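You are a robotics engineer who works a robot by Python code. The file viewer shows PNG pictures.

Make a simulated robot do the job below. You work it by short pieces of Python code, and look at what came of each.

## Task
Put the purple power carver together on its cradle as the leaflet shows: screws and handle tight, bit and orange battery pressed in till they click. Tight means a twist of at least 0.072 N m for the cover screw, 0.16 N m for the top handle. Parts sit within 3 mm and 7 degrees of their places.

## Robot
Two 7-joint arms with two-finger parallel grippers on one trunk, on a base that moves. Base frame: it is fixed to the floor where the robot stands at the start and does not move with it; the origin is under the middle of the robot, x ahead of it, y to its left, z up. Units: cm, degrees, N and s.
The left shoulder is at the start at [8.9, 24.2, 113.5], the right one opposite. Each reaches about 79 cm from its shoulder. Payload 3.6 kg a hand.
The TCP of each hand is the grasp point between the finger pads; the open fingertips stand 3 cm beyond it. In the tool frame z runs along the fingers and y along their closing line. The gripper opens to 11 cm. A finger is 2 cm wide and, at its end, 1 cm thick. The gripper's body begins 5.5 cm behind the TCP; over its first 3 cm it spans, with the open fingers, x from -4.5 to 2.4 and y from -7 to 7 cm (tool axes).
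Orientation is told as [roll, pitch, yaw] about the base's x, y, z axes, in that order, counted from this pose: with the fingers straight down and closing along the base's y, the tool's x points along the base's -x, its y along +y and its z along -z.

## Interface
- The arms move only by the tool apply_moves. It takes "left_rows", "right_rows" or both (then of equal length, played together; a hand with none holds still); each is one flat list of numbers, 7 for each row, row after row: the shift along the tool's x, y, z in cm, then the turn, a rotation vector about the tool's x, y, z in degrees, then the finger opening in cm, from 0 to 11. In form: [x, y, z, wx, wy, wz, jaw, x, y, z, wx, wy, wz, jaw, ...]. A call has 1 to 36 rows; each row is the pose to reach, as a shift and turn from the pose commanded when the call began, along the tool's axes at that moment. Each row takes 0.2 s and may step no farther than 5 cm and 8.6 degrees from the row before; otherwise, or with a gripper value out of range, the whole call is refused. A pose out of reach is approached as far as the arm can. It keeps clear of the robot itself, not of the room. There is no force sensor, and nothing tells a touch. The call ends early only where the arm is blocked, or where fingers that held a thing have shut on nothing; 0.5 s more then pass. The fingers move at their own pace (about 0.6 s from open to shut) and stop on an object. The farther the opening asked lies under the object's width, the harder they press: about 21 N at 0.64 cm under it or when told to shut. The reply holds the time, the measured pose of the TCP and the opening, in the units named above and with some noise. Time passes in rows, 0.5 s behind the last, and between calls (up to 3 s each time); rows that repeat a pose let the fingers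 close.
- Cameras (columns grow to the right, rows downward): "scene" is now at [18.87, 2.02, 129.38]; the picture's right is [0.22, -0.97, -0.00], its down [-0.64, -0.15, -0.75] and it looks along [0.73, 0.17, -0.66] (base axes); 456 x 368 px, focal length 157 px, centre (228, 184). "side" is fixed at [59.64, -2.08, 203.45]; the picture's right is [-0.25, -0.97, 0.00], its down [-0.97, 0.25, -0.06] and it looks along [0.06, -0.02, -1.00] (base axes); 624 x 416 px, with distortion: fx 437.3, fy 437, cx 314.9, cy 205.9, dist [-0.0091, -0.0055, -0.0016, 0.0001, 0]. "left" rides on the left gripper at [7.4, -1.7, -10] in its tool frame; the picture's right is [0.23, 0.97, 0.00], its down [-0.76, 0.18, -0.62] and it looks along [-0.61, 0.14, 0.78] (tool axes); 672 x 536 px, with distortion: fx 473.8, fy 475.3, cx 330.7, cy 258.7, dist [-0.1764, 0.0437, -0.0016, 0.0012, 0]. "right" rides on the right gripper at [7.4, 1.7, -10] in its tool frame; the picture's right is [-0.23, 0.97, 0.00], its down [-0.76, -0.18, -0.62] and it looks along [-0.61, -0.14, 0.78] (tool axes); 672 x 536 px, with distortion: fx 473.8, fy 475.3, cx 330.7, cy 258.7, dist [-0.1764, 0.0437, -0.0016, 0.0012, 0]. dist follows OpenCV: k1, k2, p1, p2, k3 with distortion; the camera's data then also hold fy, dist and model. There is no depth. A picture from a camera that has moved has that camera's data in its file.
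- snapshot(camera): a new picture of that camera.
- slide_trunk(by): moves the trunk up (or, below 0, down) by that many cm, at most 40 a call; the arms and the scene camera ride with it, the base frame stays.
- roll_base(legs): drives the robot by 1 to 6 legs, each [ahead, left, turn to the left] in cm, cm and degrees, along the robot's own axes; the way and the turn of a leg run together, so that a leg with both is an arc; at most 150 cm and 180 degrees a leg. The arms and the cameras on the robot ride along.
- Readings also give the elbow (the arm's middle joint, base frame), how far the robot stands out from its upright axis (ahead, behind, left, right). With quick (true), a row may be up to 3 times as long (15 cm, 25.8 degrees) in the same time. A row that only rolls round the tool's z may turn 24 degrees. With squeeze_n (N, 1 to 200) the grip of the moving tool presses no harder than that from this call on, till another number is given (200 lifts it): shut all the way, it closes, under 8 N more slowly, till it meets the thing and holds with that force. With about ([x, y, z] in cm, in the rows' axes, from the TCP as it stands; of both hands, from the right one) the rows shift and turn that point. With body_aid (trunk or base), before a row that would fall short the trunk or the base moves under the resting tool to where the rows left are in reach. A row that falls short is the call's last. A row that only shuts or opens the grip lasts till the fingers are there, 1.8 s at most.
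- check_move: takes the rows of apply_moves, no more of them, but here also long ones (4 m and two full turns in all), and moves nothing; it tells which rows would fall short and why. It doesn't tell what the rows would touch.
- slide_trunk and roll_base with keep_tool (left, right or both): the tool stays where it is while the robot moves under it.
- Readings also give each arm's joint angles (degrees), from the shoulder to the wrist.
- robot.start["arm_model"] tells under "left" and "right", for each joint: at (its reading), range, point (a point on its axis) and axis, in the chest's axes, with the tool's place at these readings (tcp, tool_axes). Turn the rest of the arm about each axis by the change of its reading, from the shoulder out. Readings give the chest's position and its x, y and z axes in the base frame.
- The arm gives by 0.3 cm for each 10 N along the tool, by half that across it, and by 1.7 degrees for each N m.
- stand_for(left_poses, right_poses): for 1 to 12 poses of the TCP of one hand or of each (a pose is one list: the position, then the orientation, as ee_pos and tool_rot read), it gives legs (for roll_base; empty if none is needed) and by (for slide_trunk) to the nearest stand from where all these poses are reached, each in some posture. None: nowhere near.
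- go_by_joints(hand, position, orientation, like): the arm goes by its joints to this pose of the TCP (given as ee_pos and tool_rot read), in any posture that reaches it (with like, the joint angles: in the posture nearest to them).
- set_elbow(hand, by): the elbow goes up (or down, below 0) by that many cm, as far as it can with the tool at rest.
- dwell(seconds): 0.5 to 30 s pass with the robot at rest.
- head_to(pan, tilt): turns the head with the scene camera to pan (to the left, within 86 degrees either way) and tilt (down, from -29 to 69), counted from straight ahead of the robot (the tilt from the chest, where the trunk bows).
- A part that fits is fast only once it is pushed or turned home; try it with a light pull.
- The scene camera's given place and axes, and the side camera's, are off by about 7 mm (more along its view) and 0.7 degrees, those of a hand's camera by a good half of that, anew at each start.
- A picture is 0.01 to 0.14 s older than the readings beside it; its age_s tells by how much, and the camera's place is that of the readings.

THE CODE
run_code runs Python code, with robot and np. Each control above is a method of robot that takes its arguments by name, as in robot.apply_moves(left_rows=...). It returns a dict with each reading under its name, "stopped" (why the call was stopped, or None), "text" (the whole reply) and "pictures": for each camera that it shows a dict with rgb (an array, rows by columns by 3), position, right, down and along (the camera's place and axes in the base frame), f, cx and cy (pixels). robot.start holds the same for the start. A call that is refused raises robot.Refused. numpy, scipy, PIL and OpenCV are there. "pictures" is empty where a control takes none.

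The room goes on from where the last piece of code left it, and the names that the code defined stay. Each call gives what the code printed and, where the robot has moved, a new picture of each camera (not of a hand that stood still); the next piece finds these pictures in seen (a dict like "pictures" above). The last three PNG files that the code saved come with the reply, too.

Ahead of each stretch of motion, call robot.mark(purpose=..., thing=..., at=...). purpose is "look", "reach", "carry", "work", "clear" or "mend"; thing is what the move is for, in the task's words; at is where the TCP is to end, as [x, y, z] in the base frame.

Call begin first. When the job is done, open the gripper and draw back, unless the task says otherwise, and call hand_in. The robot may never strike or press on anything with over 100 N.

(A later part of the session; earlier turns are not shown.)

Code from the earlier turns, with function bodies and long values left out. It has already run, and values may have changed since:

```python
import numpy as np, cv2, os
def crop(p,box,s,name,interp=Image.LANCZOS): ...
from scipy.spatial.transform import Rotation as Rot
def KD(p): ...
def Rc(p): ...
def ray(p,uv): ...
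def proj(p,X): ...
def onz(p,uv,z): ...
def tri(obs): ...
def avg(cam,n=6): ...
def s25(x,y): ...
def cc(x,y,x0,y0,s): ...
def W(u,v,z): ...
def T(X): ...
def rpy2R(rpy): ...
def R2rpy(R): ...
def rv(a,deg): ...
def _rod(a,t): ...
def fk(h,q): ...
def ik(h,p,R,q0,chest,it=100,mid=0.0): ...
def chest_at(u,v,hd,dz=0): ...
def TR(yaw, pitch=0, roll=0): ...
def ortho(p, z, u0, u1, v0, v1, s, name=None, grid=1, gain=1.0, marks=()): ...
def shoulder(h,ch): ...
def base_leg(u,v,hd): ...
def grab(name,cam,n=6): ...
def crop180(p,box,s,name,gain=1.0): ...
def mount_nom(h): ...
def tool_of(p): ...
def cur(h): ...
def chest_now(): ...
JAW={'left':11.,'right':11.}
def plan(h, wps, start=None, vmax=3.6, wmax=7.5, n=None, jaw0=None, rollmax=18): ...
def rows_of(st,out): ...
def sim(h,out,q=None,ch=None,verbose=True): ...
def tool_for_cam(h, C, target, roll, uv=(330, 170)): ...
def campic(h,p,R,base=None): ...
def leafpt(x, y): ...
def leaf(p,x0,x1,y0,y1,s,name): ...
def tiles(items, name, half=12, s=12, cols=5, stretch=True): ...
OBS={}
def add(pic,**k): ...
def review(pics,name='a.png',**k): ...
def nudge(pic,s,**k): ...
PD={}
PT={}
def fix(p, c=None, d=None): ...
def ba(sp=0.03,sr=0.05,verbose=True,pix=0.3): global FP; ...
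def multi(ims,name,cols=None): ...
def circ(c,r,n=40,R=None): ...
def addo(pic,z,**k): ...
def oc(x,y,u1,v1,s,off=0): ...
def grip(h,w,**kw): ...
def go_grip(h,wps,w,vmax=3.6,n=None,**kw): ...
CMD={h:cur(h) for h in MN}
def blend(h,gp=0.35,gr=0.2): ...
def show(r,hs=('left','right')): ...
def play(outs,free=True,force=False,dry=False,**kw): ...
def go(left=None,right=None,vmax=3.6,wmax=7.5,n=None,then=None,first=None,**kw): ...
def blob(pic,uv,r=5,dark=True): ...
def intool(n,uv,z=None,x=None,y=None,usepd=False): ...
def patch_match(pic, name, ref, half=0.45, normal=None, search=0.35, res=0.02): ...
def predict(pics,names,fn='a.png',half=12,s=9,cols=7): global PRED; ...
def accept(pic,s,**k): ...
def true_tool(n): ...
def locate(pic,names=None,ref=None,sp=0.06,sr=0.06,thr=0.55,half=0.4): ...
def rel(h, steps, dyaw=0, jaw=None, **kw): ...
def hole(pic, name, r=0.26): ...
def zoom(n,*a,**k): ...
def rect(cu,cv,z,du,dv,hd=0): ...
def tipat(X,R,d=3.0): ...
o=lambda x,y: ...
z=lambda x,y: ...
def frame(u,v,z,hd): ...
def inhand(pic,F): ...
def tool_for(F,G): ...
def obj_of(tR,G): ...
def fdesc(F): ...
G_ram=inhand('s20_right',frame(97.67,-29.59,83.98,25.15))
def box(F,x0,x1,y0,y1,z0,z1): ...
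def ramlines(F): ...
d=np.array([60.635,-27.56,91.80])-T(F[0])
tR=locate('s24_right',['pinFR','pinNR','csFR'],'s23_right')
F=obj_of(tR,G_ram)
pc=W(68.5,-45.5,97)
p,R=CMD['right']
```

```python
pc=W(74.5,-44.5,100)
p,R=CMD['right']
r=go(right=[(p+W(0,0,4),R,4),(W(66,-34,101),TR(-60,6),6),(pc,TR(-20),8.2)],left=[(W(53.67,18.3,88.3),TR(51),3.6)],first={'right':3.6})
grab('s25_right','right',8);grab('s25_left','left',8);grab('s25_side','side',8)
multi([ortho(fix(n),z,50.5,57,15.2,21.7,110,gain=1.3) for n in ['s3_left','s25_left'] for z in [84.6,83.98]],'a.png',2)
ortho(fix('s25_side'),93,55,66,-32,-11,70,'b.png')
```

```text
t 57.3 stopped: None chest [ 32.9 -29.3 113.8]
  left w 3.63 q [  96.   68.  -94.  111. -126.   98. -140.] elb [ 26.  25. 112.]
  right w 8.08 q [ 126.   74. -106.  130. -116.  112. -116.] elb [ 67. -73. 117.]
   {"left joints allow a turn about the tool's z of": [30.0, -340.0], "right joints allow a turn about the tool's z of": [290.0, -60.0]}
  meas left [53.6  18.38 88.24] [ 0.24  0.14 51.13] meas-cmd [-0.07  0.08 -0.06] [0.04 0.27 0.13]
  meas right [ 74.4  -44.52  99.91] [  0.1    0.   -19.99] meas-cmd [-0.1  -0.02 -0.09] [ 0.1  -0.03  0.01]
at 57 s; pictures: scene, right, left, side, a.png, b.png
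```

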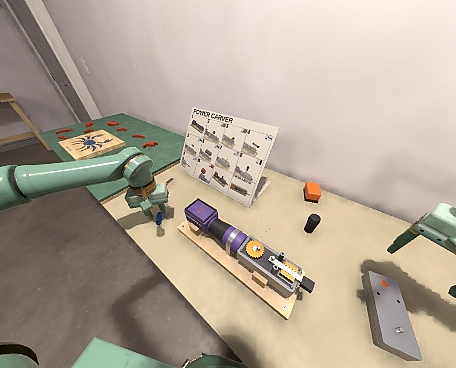

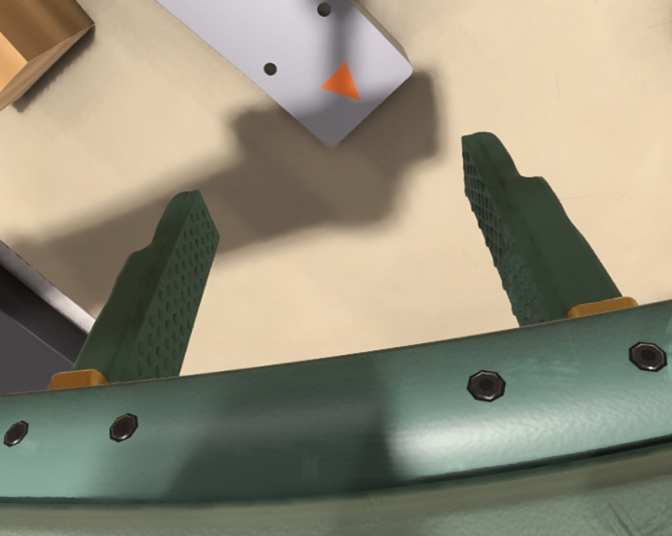

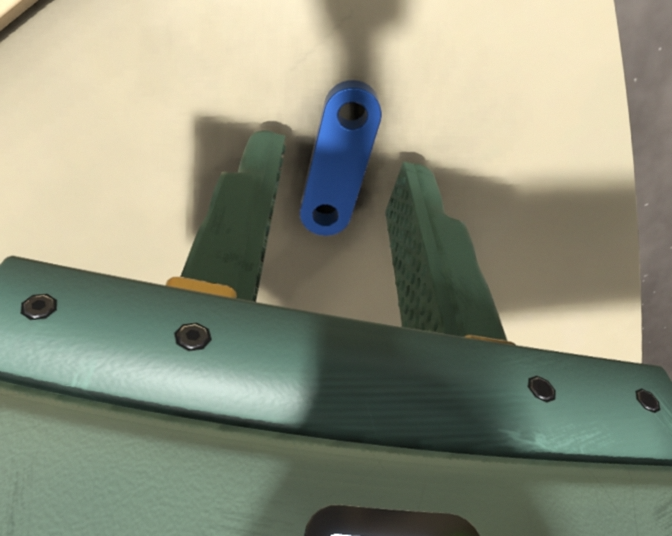

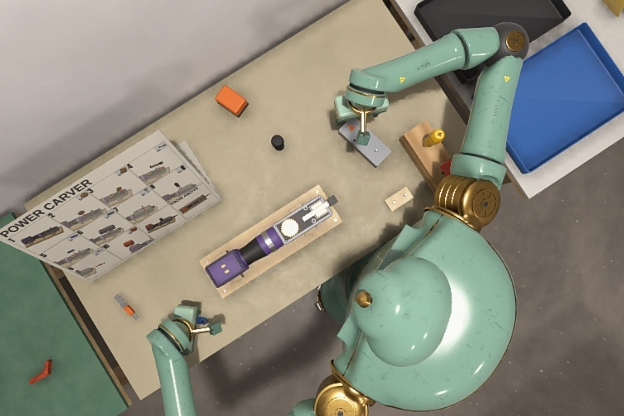

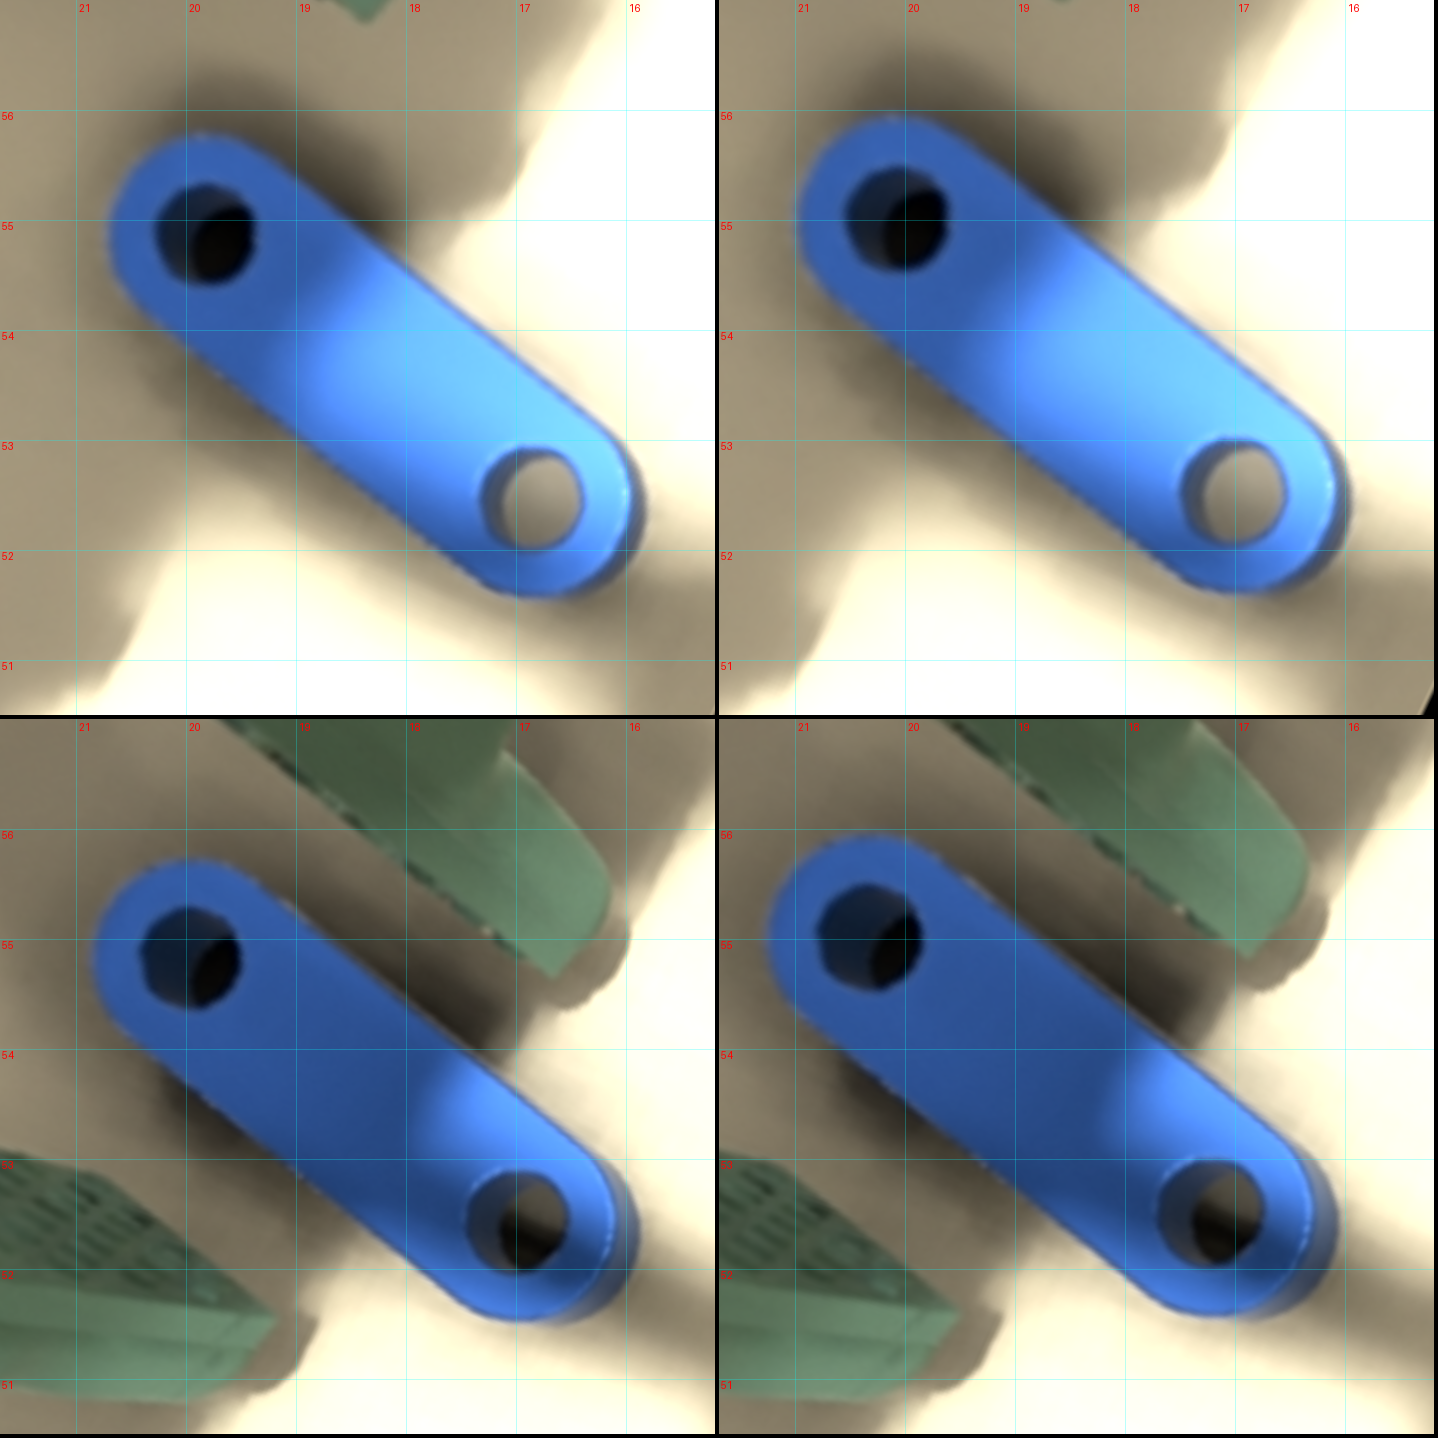

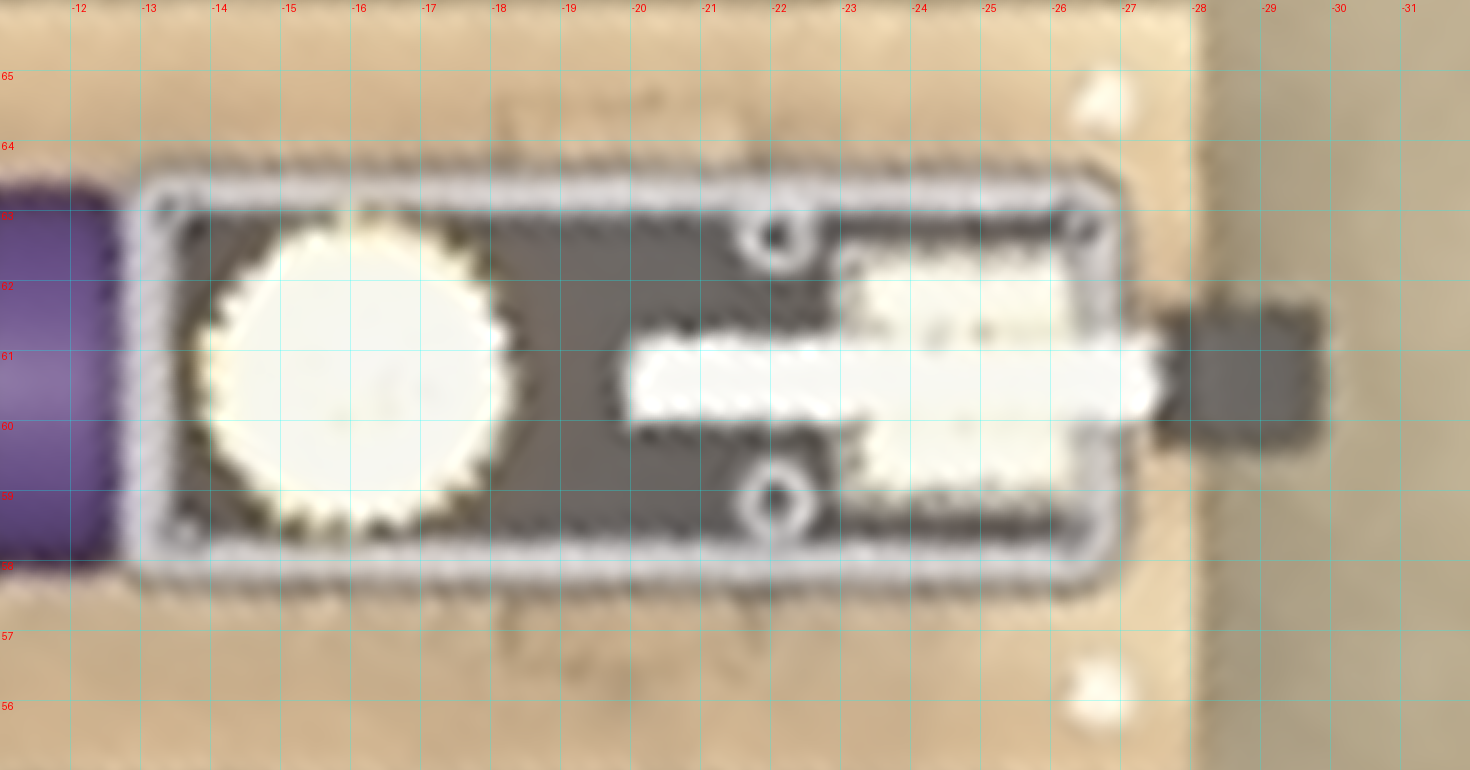

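```python
o=lambda x,y:oc(x,y-719,57,21.7,110)
addo('s25_left',84.6,lh1=o(517,1222),lh2=o(191,958),link=o(354,1090))
OBS[('s25_right','covL')]=blob('s25_right',(323.5,9),7);OBS[('s25_right','covR')]=blob('s25_right',(270,69),7)
for n,a,b in [('s22_right',(546,256),(552.5,287)),('s24_right',(553,277),(558,307.5))]:
    OBS[(n,'covL')]=blob(n,a,4);OBS[(n,'covR')]=blob(n,b,4)
ba(sp=0.07,sr=0.06,verbose=['lh1','lh2','link','covL','covR','sp3','bossF','bossN','pinFL','pinNL','pinFR','pinNR'])
t,R=true_tool('s25_left'); print(T(t),T(CMD['left'][0]))
```

```text
cost 170.64719895369188 n 265 finger [0.968 3.001 0.103] [0.006 0.048 0.011]
left [-0.116  0.427 -0.275 -0.169 -0.371 -0.332] [0.028 0.042 0.053 0.102 0.089 0.07 ]
right [-0.007 -0.167  0.036 -0.498  0.054 -0.392] [0.02  0.036 0.049 0.072 0.065 0.051]
side [0.124 0.06  0.846 0.07  0.043 0.338] [0.374 0.367 0.144 0.179 0.183 0.073]
big {('s0_right', 'pinNR'): array([-0.3,  1.2]), ('s0_left', 'Af'): array([0.1, 0.9]), ('s3_right', 'Bn'): array([1.2, 0.2]), ('s3_left', 'Bf'): array([-0.2, -0.8])}
bossF [ 62.54 -22.07  94.44] [0.02 0.03 0.06]
bossN [ 58.83 -22.05  94.44] [0.02 0.03 0.06]
covL [ 71.19 -42.96  87.31] [0.04 0.04 0.08]
covR [ 72.04 -46.48  87.36] [0.05 0.05 0.09]
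lh1 [52.44 16.83 84.82] [0.04 0.06 0.15]
lh2 [54.82 19.79 84.74] [0.05 0.08 0.15]
link [53.63 18.31 84.77] [0.04 0.07 0.15]
pinFL [ 62.95 -13.53  92.02] [0.02 0.02 0.06]
pinFR [ 62.9  -26.44  92.02] [0.02 0.04 0.07]
pinNL [ 58.48 -13.51  92.06] [0.02 0.03 0.06]
pinNR [ 58.41 -26.42  91.98] [0.02 0.04 0.07]
sp3 [ 74.67 -19.85  84.01] [0.02 0.02 0.07]
[53.643 18.303 88.222] [53.645 18.328 88.279]
at 57 s; pictures: none, as the robot has not moved
```

```python
r=go(left=[(W(53.63,18.31,87.0),TR(51.1))],vmax=1.0,then={'left':0})
grab('s26_left','left',8)
multi([ortho(fix(n),z,50.5,57,15.2,21.7,110,gain=1.3) for n in ['s26_left'] for z in [84.77,84.05]],'a.png',2)
```

```text
t 59.2 stopped: None chest [ 32.9 -29.3 113.9]
  left w 1.7 q [  94.   68.  -95.  111. -126.   96. -139.] elb [ 26.  25. 111.]
   {"left joints allow a turn about the tool's z of": [30.0, -340.0]}
  meas left [53.6  18.15 87.12] [ 0.08  0.26 51.05] meas-cmd [-0.03 -0.16  0.12] [-0.16  0.23 -0.05]
at 59 s; pictures: scene, left, side, a.png
```

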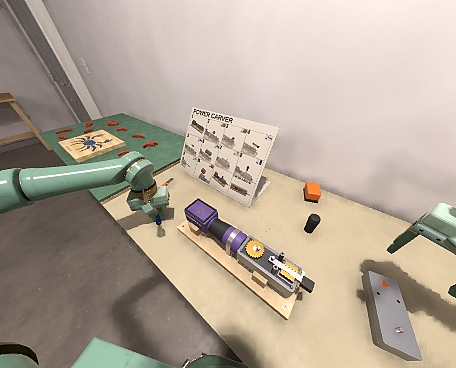

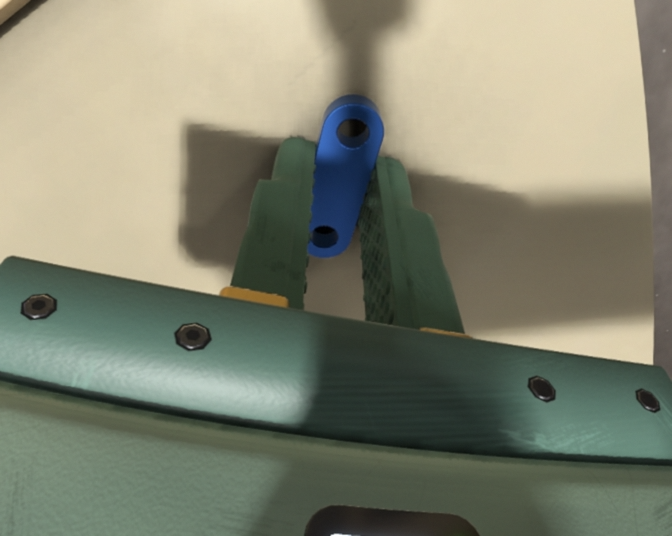

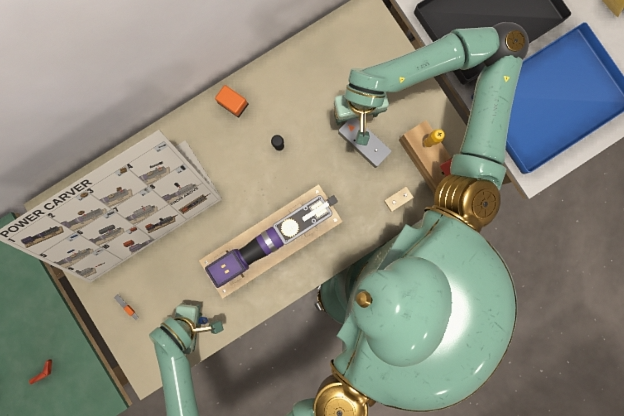

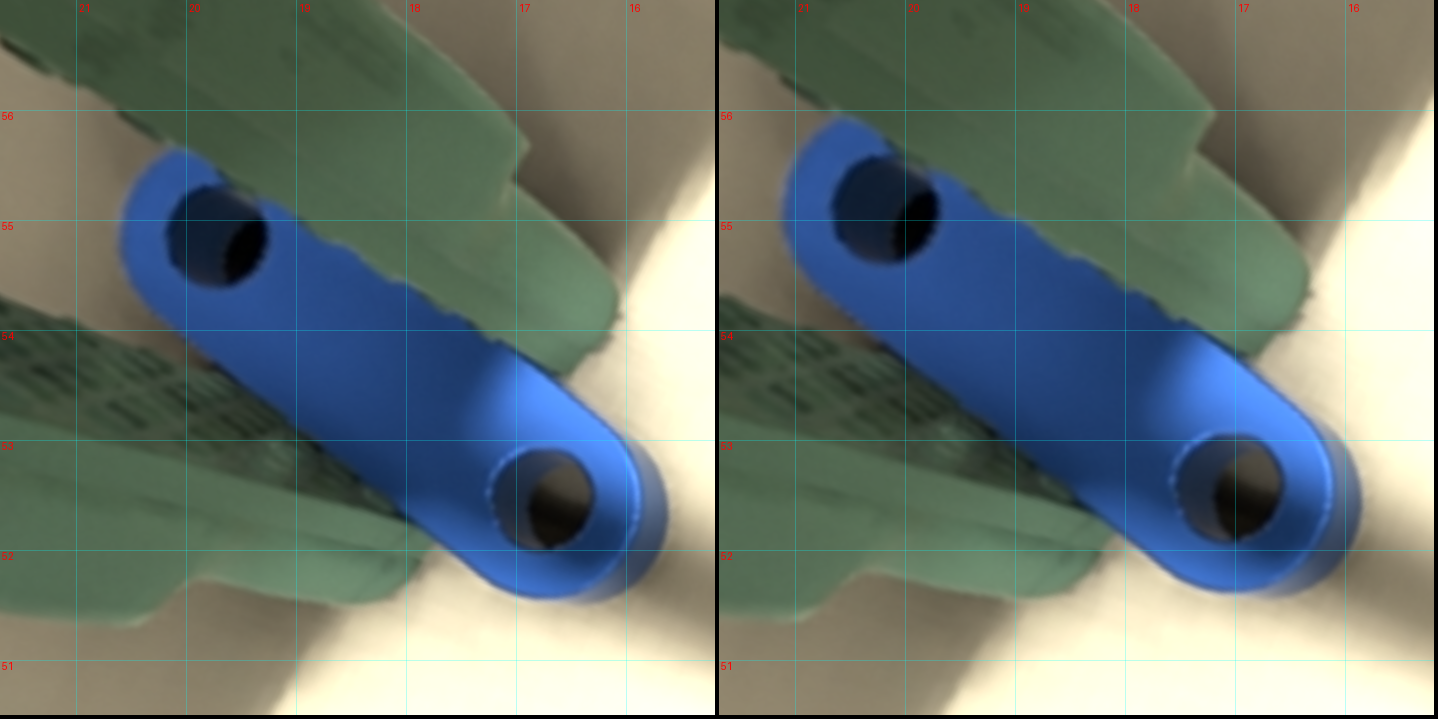

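```python
G_link=inhand('s26_left',frame(53.65,18.245,84.77,50.94))   # origin: middle of the link's top face
pt,Rt=tool_for(frame(60.68,-18.83,93.65,89.0),G_link); print(T(pt))
robot.mark(purpose='carry',thing='link',at=list(pt))
r=go(left=[(W(53.6,17,90.5),TR(53)),(W(53.6,0,98),TR(70)),(W(58,-13,99.8),TR(85)),(pt+W(0,1.2,3.2),Rt)],vmax=2.6)
grab('s27_left','left',8)
predict(['s27_left'],['bossN','bossF','pinFL','pinNL','pkNL','pkFL','sp3','sp6','sp5','goldN','goldF'],'b.png',half=15,s=7,cols=7)
zoom('s27_left',(170,0,530,320),4,'a.png',gain=1.2)
```

```text
[ 60.698 -18.939  95.999]
t 63.3 stopped: None chest [ 32.9 -29.3 113.8]
  left w 1.7 q [ 101.   11.  -82.  113. -128.  121.  -55.] elb [ 51.   9. 114.]
   {"left joints allow a turn about the tool's z of": [120.0, -250.0]}
  meas left [ 60.66 -17.69  99.03] [-0.01  0.12 89.22] meas-cmd [-0.04  0.05 -0.16] [ 0.15 -0.09  0.12]
at 63 s; pictures: scene, left, side, b.png, a.png
```

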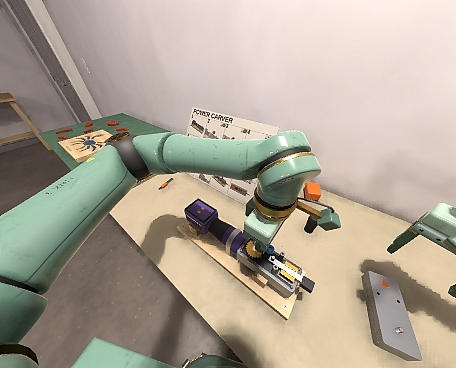

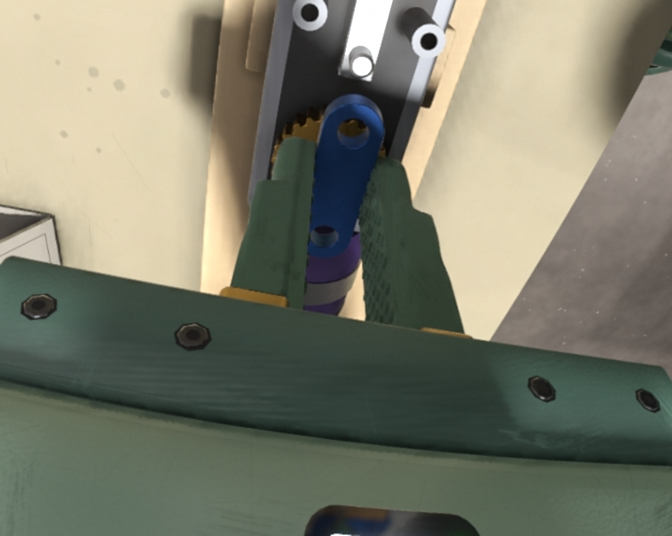

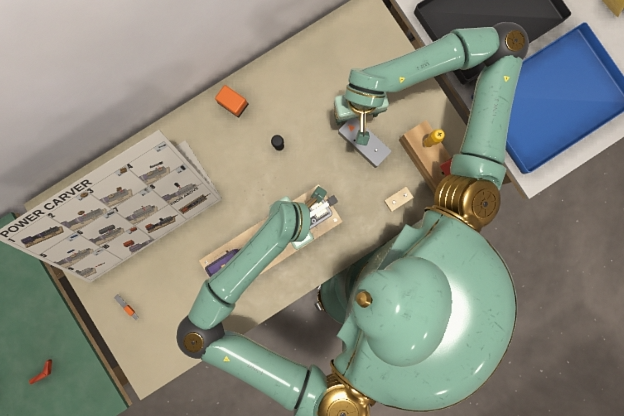

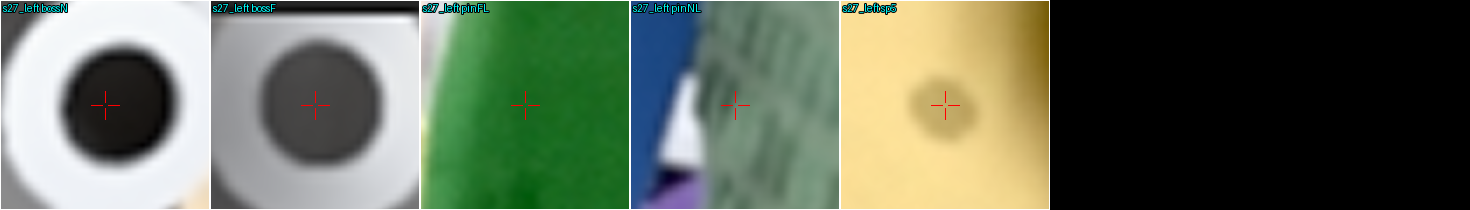

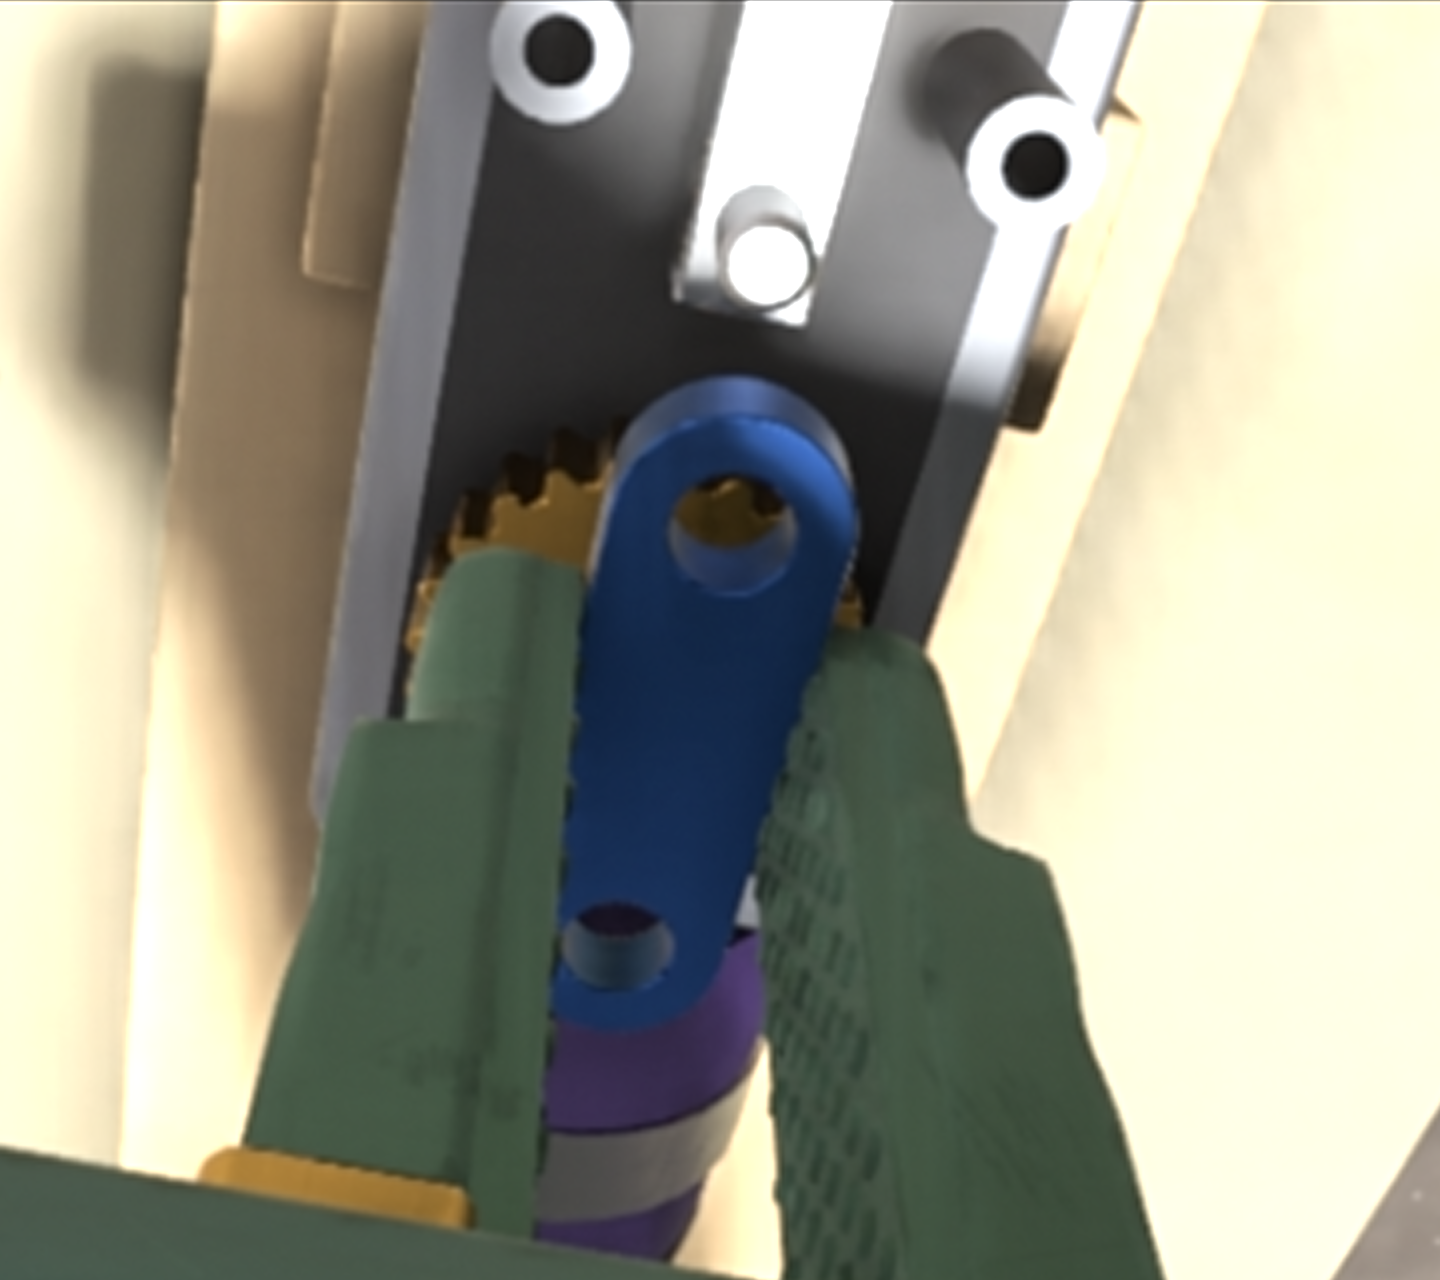

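```python
accept('s27_left',7,bossN=(13.5,0),bossF=(6,-1),sp5=(-2,3))
for k in ['sp1','sp2','sp4']: OBS[('s27_left',k)]=blob('s27_left',proj(fix('s27_left'),PT[k]),6 if k=='sp4' else 4)
ba(sp=0.07,sr=0.06,verbose=['lh1','lh2','link','sp3','bossF','bossN'])
print(PD['s27_left'])
tR=true_tool('s27_left'); print(fdesc(obj_of(tR,G_link)))
for z_ in (93.9,94.0,94.1): print(z_,T(onz(fix('s27_left'),cc(768,264,170,0,4),z_)),T(onz(fix('s13_right'),cc(498,425,150,0,4),z_+.1)),T(onz(fix('s12_right'),cc(1165-752,703,220,60,3.4),z_+.1)))
multi([ortho(fix('s13_right'),94.1,59,62.5,-18.5,-15,200,grid=.5),ortho(fix('s13_right'),92.62,59,62.5,-18.5,-15,200,grid=.5),ortho(fix('s27_left'),94.0,59,62.5,-22.5,-19,200,grid=.5),ortho(fix('s27_left'),93.0,59,62.5,-22.5,-19,200,grid=.5)],'a.png',2)
```

```text
cost 174.403227709024 n 277 finger [0.967 3.002 0.101] [0.006 0.048 0.011]
left [-0.124  0.424 -0.261 -0.166 -0.35  -0.309] [0.023 0.039 0.051 0.088 0.073 0.062]
right [-0.01  -0.165  0.036 -0.491  0.066 -0.389] [0.019 0.036 0.047 0.071 0.063 0.048]
side [0.145 0.064 0.838 0.071 0.034 0.335] [0.373 0.367 0.144 0.179 0.183 0.073]
big {('s0_right', 'pinNR'): array([-0.3,  1.2]), ('s0_left', 'Af'): array([0., 1.]), ('s3_right', 'Bn'): array([1.2, 0.2]), ('s3_left', 'Bf'): array([-0.2, -0.8])}
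bossF [ 62.53 -22.07  94.44] [0.02 0.02 0.06]
bossN [ 58.82 -22.05  94.43] [0.02 0.02 0.06]
lh1 [52.44 16.83 84.83] [0.04 0.06 0.15]
lh2 [54.82 19.78 84.76] [0.05 0.08 0.15]
link [53.63 18.3  84.79] [0.04 0.07 0.15]
sp3 [ 74.67 -19.85  84.01] [0.02 0.02 0.06]
[-0.031 -0.047  0.087  0.008  0.004  0.013]
(array([ 60.666, -17.558,  96.588]), array([-0.08, -0.14, 89.11]))
93.9 [ 60.563 -20.696  93.9  ] [ 60.613 -16.994  94.   ] [ 60.615 -17.12   94.   ]
94.0 [ 60.575 -20.722  94.   ] [ 60.635 -16.961  94.1  ] [ 60.639 -17.039  94.1  ]
94.1 [ 60.586 -20.749  94.1  ] [ 60.656 -16.928  94.2  ] [ 60.664 -16.959  94.2  ]
at 63 s; pictures: a.png
```

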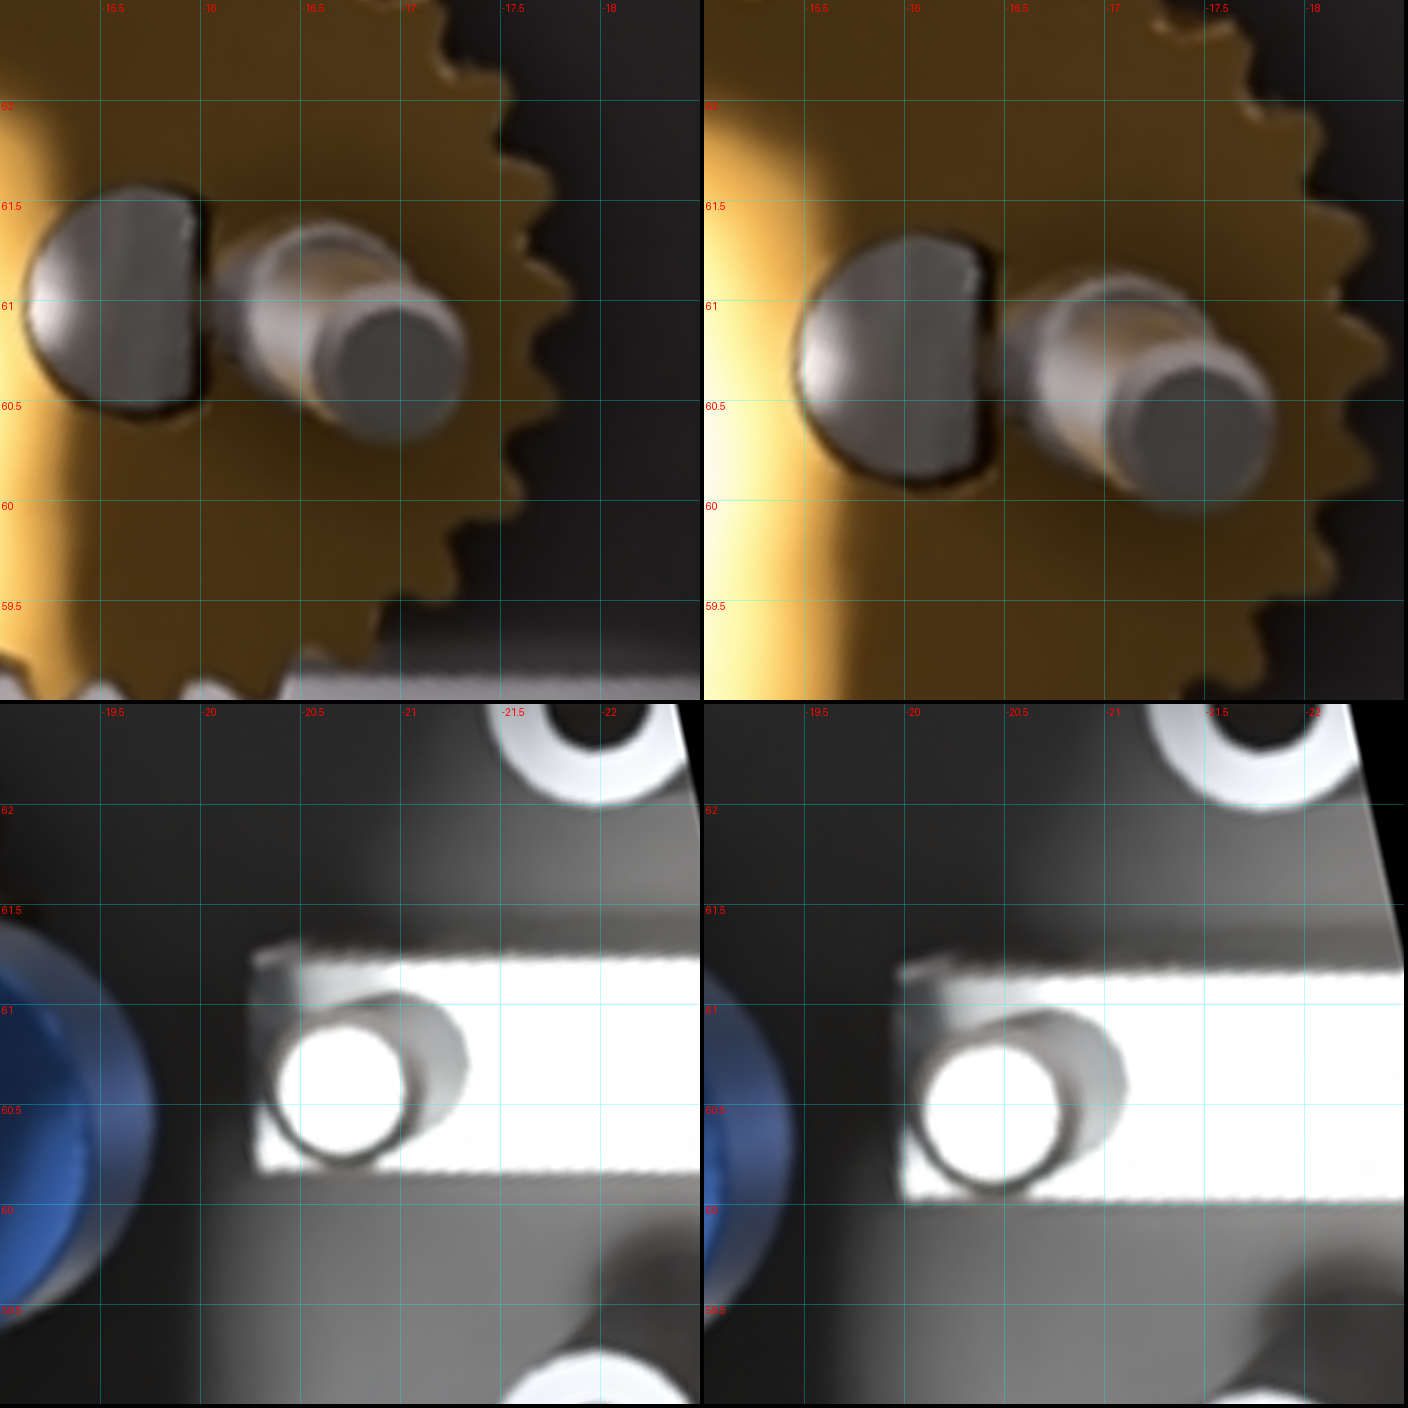

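```python
def step_to(h,pic,G,Ftarget,fr=(.45,.8,1),frz=None,**kw):
    # relative move that takes the held thing from where the picture shows it to the target
    t,R=true_tool(pic); t2,R2=tool_for(Ftarget,G); p,Rk=CMD[h]; w=Rot.from_matrix(R2@R.T).as_rotvec(); d=t2-t
    print('  step',T(d).round(2),T(np.degrees(w)).round(2)); frz=frz or fr
    return play({h:[(p+d*[a,a,b],Rot.from_rotvec(w*a).as_matrix()@Rk,JAW[h]) for a,b in zip(fr,frz)]},free=False,**kw)
r=step_to('left','s27_left',G_link,frame(60.615,-18.835,95.0,88.95),fr=(.5,.9,1,1),frz=(.25,.6,.88,1))
grab('s28_left','left',6); hole('s28_left','bossN');hole('s28_left','bossF'); tR=locate('s28_left',['sp4','sp5'],'s27_left',half=.5); F=obj_of(tR,G_link); print(fdesc(F))
def linklines(F): return [circ(F[0]+F[1]@[x,0,z],.465,R=F[1]) for x in (-1.9,1.9) for z in (0,-.67)]
zoom('s28_left',(260,40,460,270),5,'a.png',gain=1.2,lines=linklines(F)+[(circ(W(60.58,-20.73,94.05),.33),1),(circ(W(60.65,-16.94,94.15),.33),1)])
```

```text
step [-0.05 -1.27 -1.59] [-0.14  0.08 -0.16]
t 64.6 stopped: None chest [ 32.9 -29.3 113.9]
  left w 1.7 q [  99.    9.  -82.  112. -131.  121.  -54.] elb [ 52.   9. 112.]
   {"left joints allow a turn about the tool's z of": [130.0, -250.0]}
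  meas left [ 60.58 -19.04  97.44] [ 0.06  0.17 89.11] meas-cmd [-0.06 -0.05 -0.11] [ 0.2  -0.08  0.14]
  located s28_left [ 60.648 -18.951  97.374] [ 0.05  0.12 89.13] res {'bossN': 0.2, 'bossF': 0.1, 'sp4': 0.1, 'sp5': 0.3}
(array([ 60.631, -18.836,  95.026]), array([-0.02, -0.14, 89.02]))
at 65 s; pictures: scene, left, side, a.png
```

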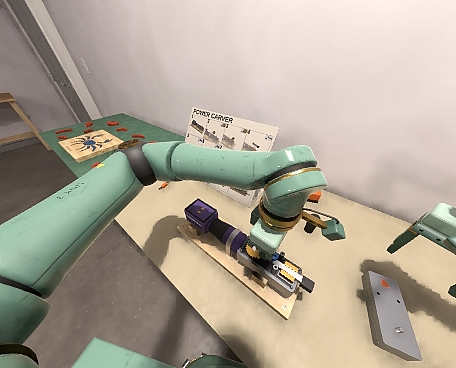

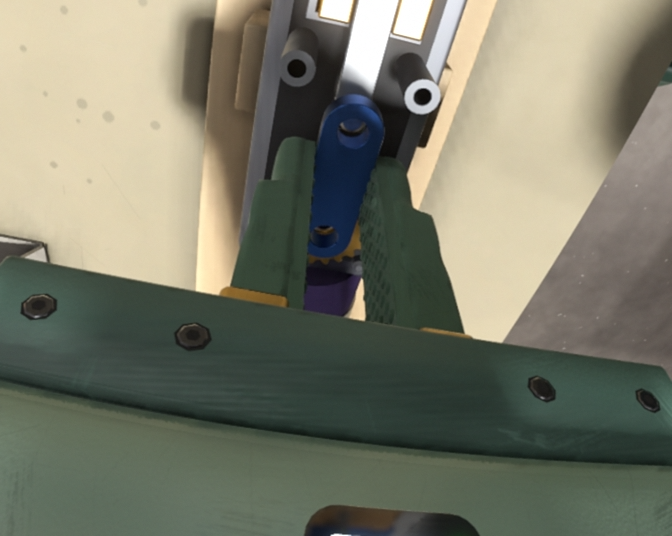

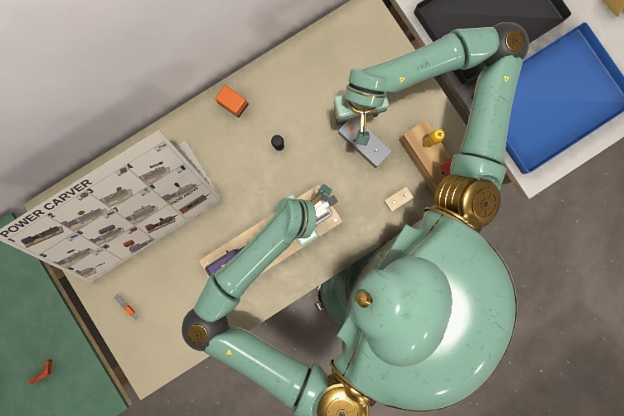

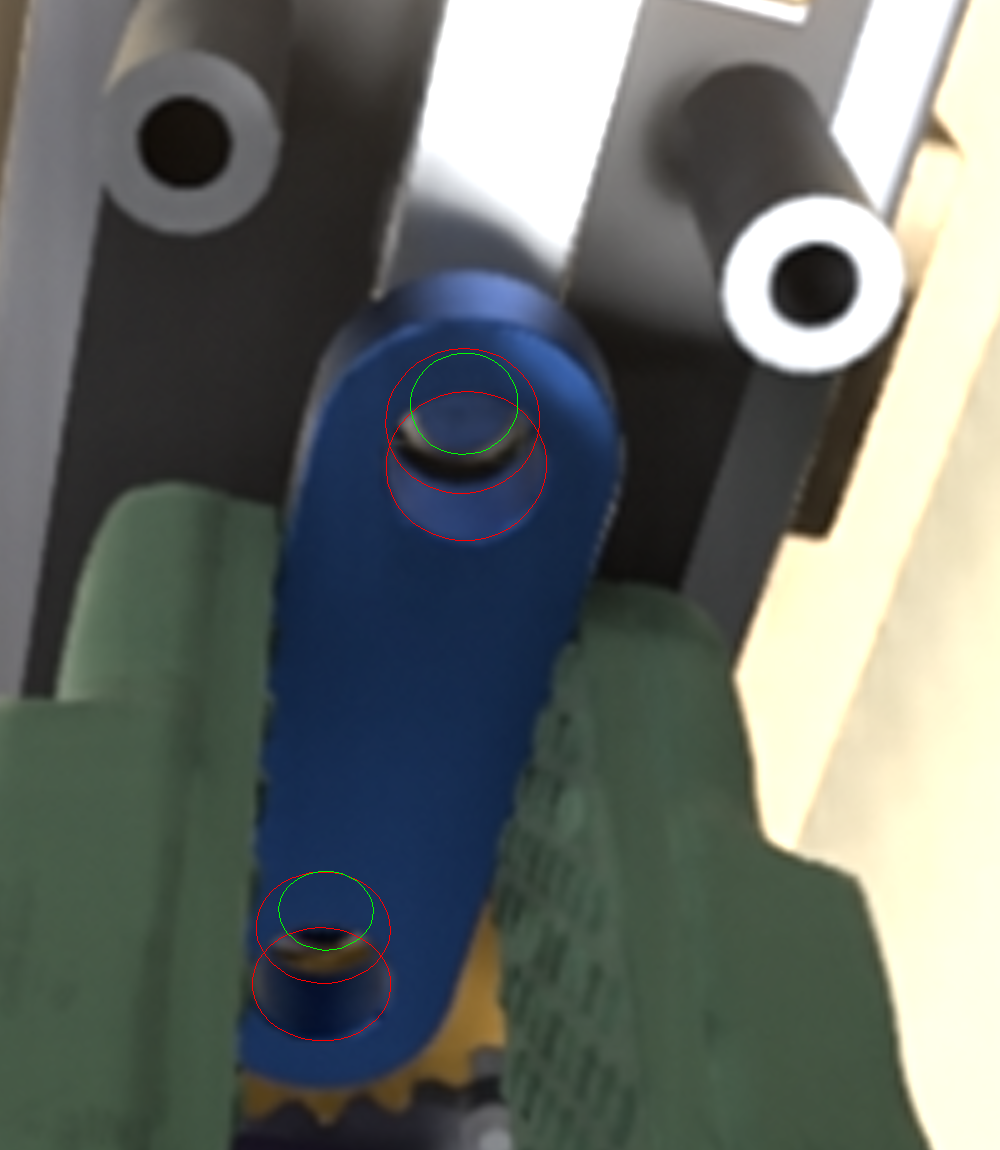

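```python
r=rel('left',[(-.01,-.02,-.2),(-.01,-.02,-.45),(-.01,-.02,-.7),(-.01,-.02,-.95),(-.01,-.02,-1.15)])
grab('s29_left','left',6); hole('s29_left','bossN');hole('s29_left','bossF'); tR=locate('s29_left',['sp4','sp5'],'s27_left',half=.5); F=obj_of(tR,G_link); print(fdesc(F))
zoom('s29_left',(260,40,460,270),5,'a.png',gain=1.2,lines=linklines(F)[::2]+[(circ(W(60.58,-20.73,94.05),.33),1),(circ(W(60.65,-16.94,94.15),.33),1)])
```

```text
t 66.0 stopped: None chest [ 32.9 -29.3 113.8]
  left w 1.7 q [  98.    9.  -83.  113. -132.  120.  -53.] elb [ 52.   8. 112.]
   {"left joints allow a turn about the tool's z of": [130.0, -250.0]}
  meas left [ 60.56 -18.93  96.22] [ 0.08  0.03 89.14] meas-cmd [-0.07  0.09 -0.19] [ 0.34 -0.06  0.17]
  located s29_left [ 60.607 -18.937  96.243] [ 0.03 -0.01 89.15] res {'bossN': 0.1, 'bossF': 0.2, 'sp4': 0.2, 'sp5': 0.2}
(array([ 60.591, -18.816,  93.895]), array([-0.04, -0.27, 89.04]))
at 66 s; pictures: scene, left, side, a.png
```

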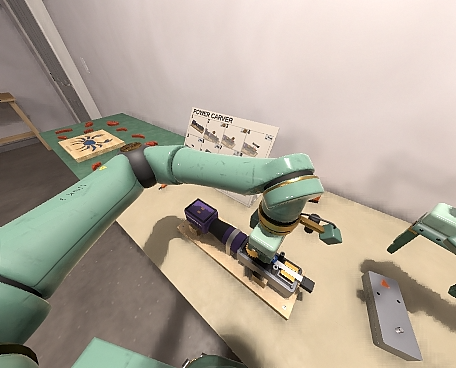

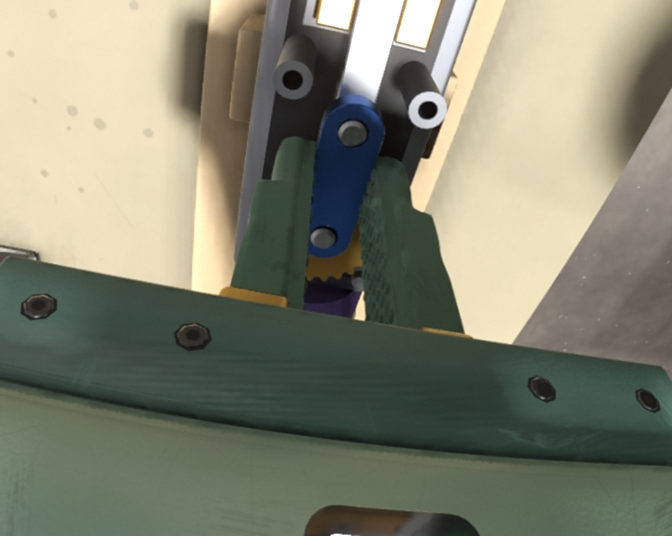

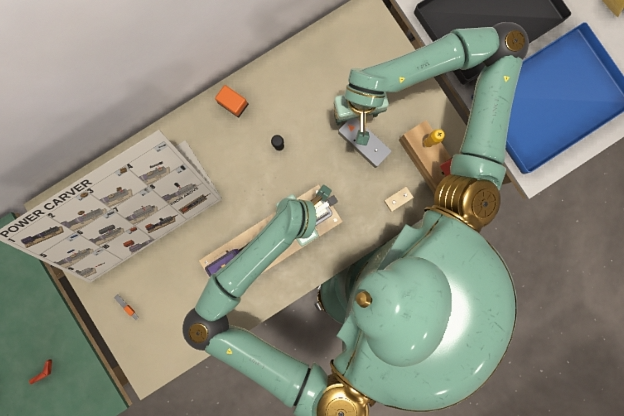

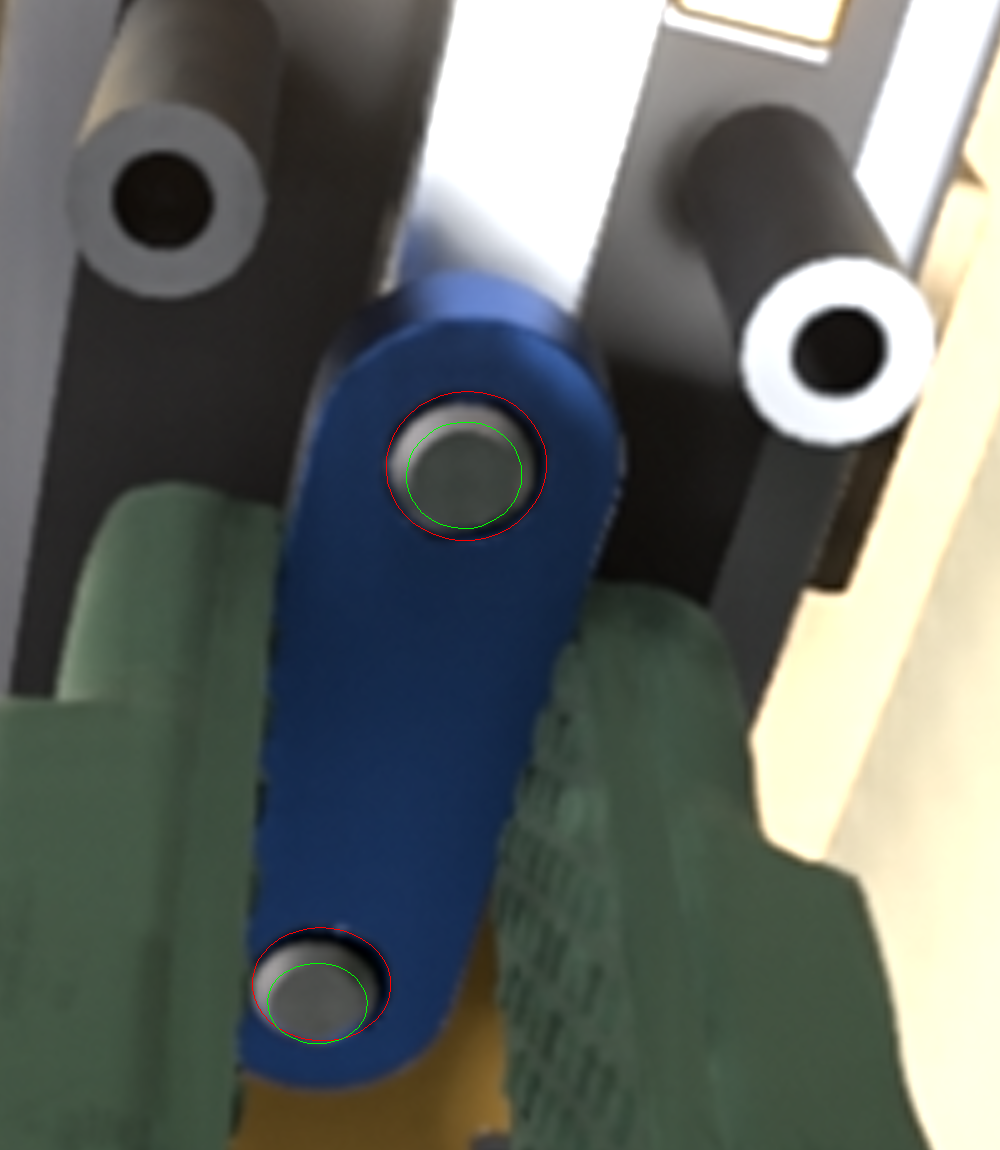

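```python
pl_=W(59,-15,104)
robot.mark(purpose='clear',thing='link',at=list(pl_))
p,R=CMD['left']
r=go(left=[(p+W(0,0,3.2),R,3.4),(pl_,TR(90),3.6)],first={'left':3.0},vmax=2.8)
grab('s30_left','left',6); hole('s30_left','bossN');hole('s30_left','bossF') if proj(fix('s30_left'),PT['bossF'])[1]>8 else None
zoom('s30_left',(200,0,480,200),5,'a.png')
print(proj(fix('s30_left'),PT['bossF']),proj(fix('s30_left'),PT['bossN']))
```

```text
t 67.9 stopped: None chest [ 32.9 -29.3 113.8]
  left w 3.4 q [ 107.   17.  -77.  117. -123.  125.  -57.] elb [ 49.  12. 117.]
   {"left joints allow a turn about the tool's z of": [120.0, -250.0]}
  meas left [ 58.85 -14.91 103.92] [-0.11  0.17 89.94] meas-cmd [-0.15  0.09 -0.08] [-0.17 -0.11 -0.05]
[284.462 -98.772] [383.505 -73.67 ]
at 68 s; pictures: scene, left, side, a.png
```

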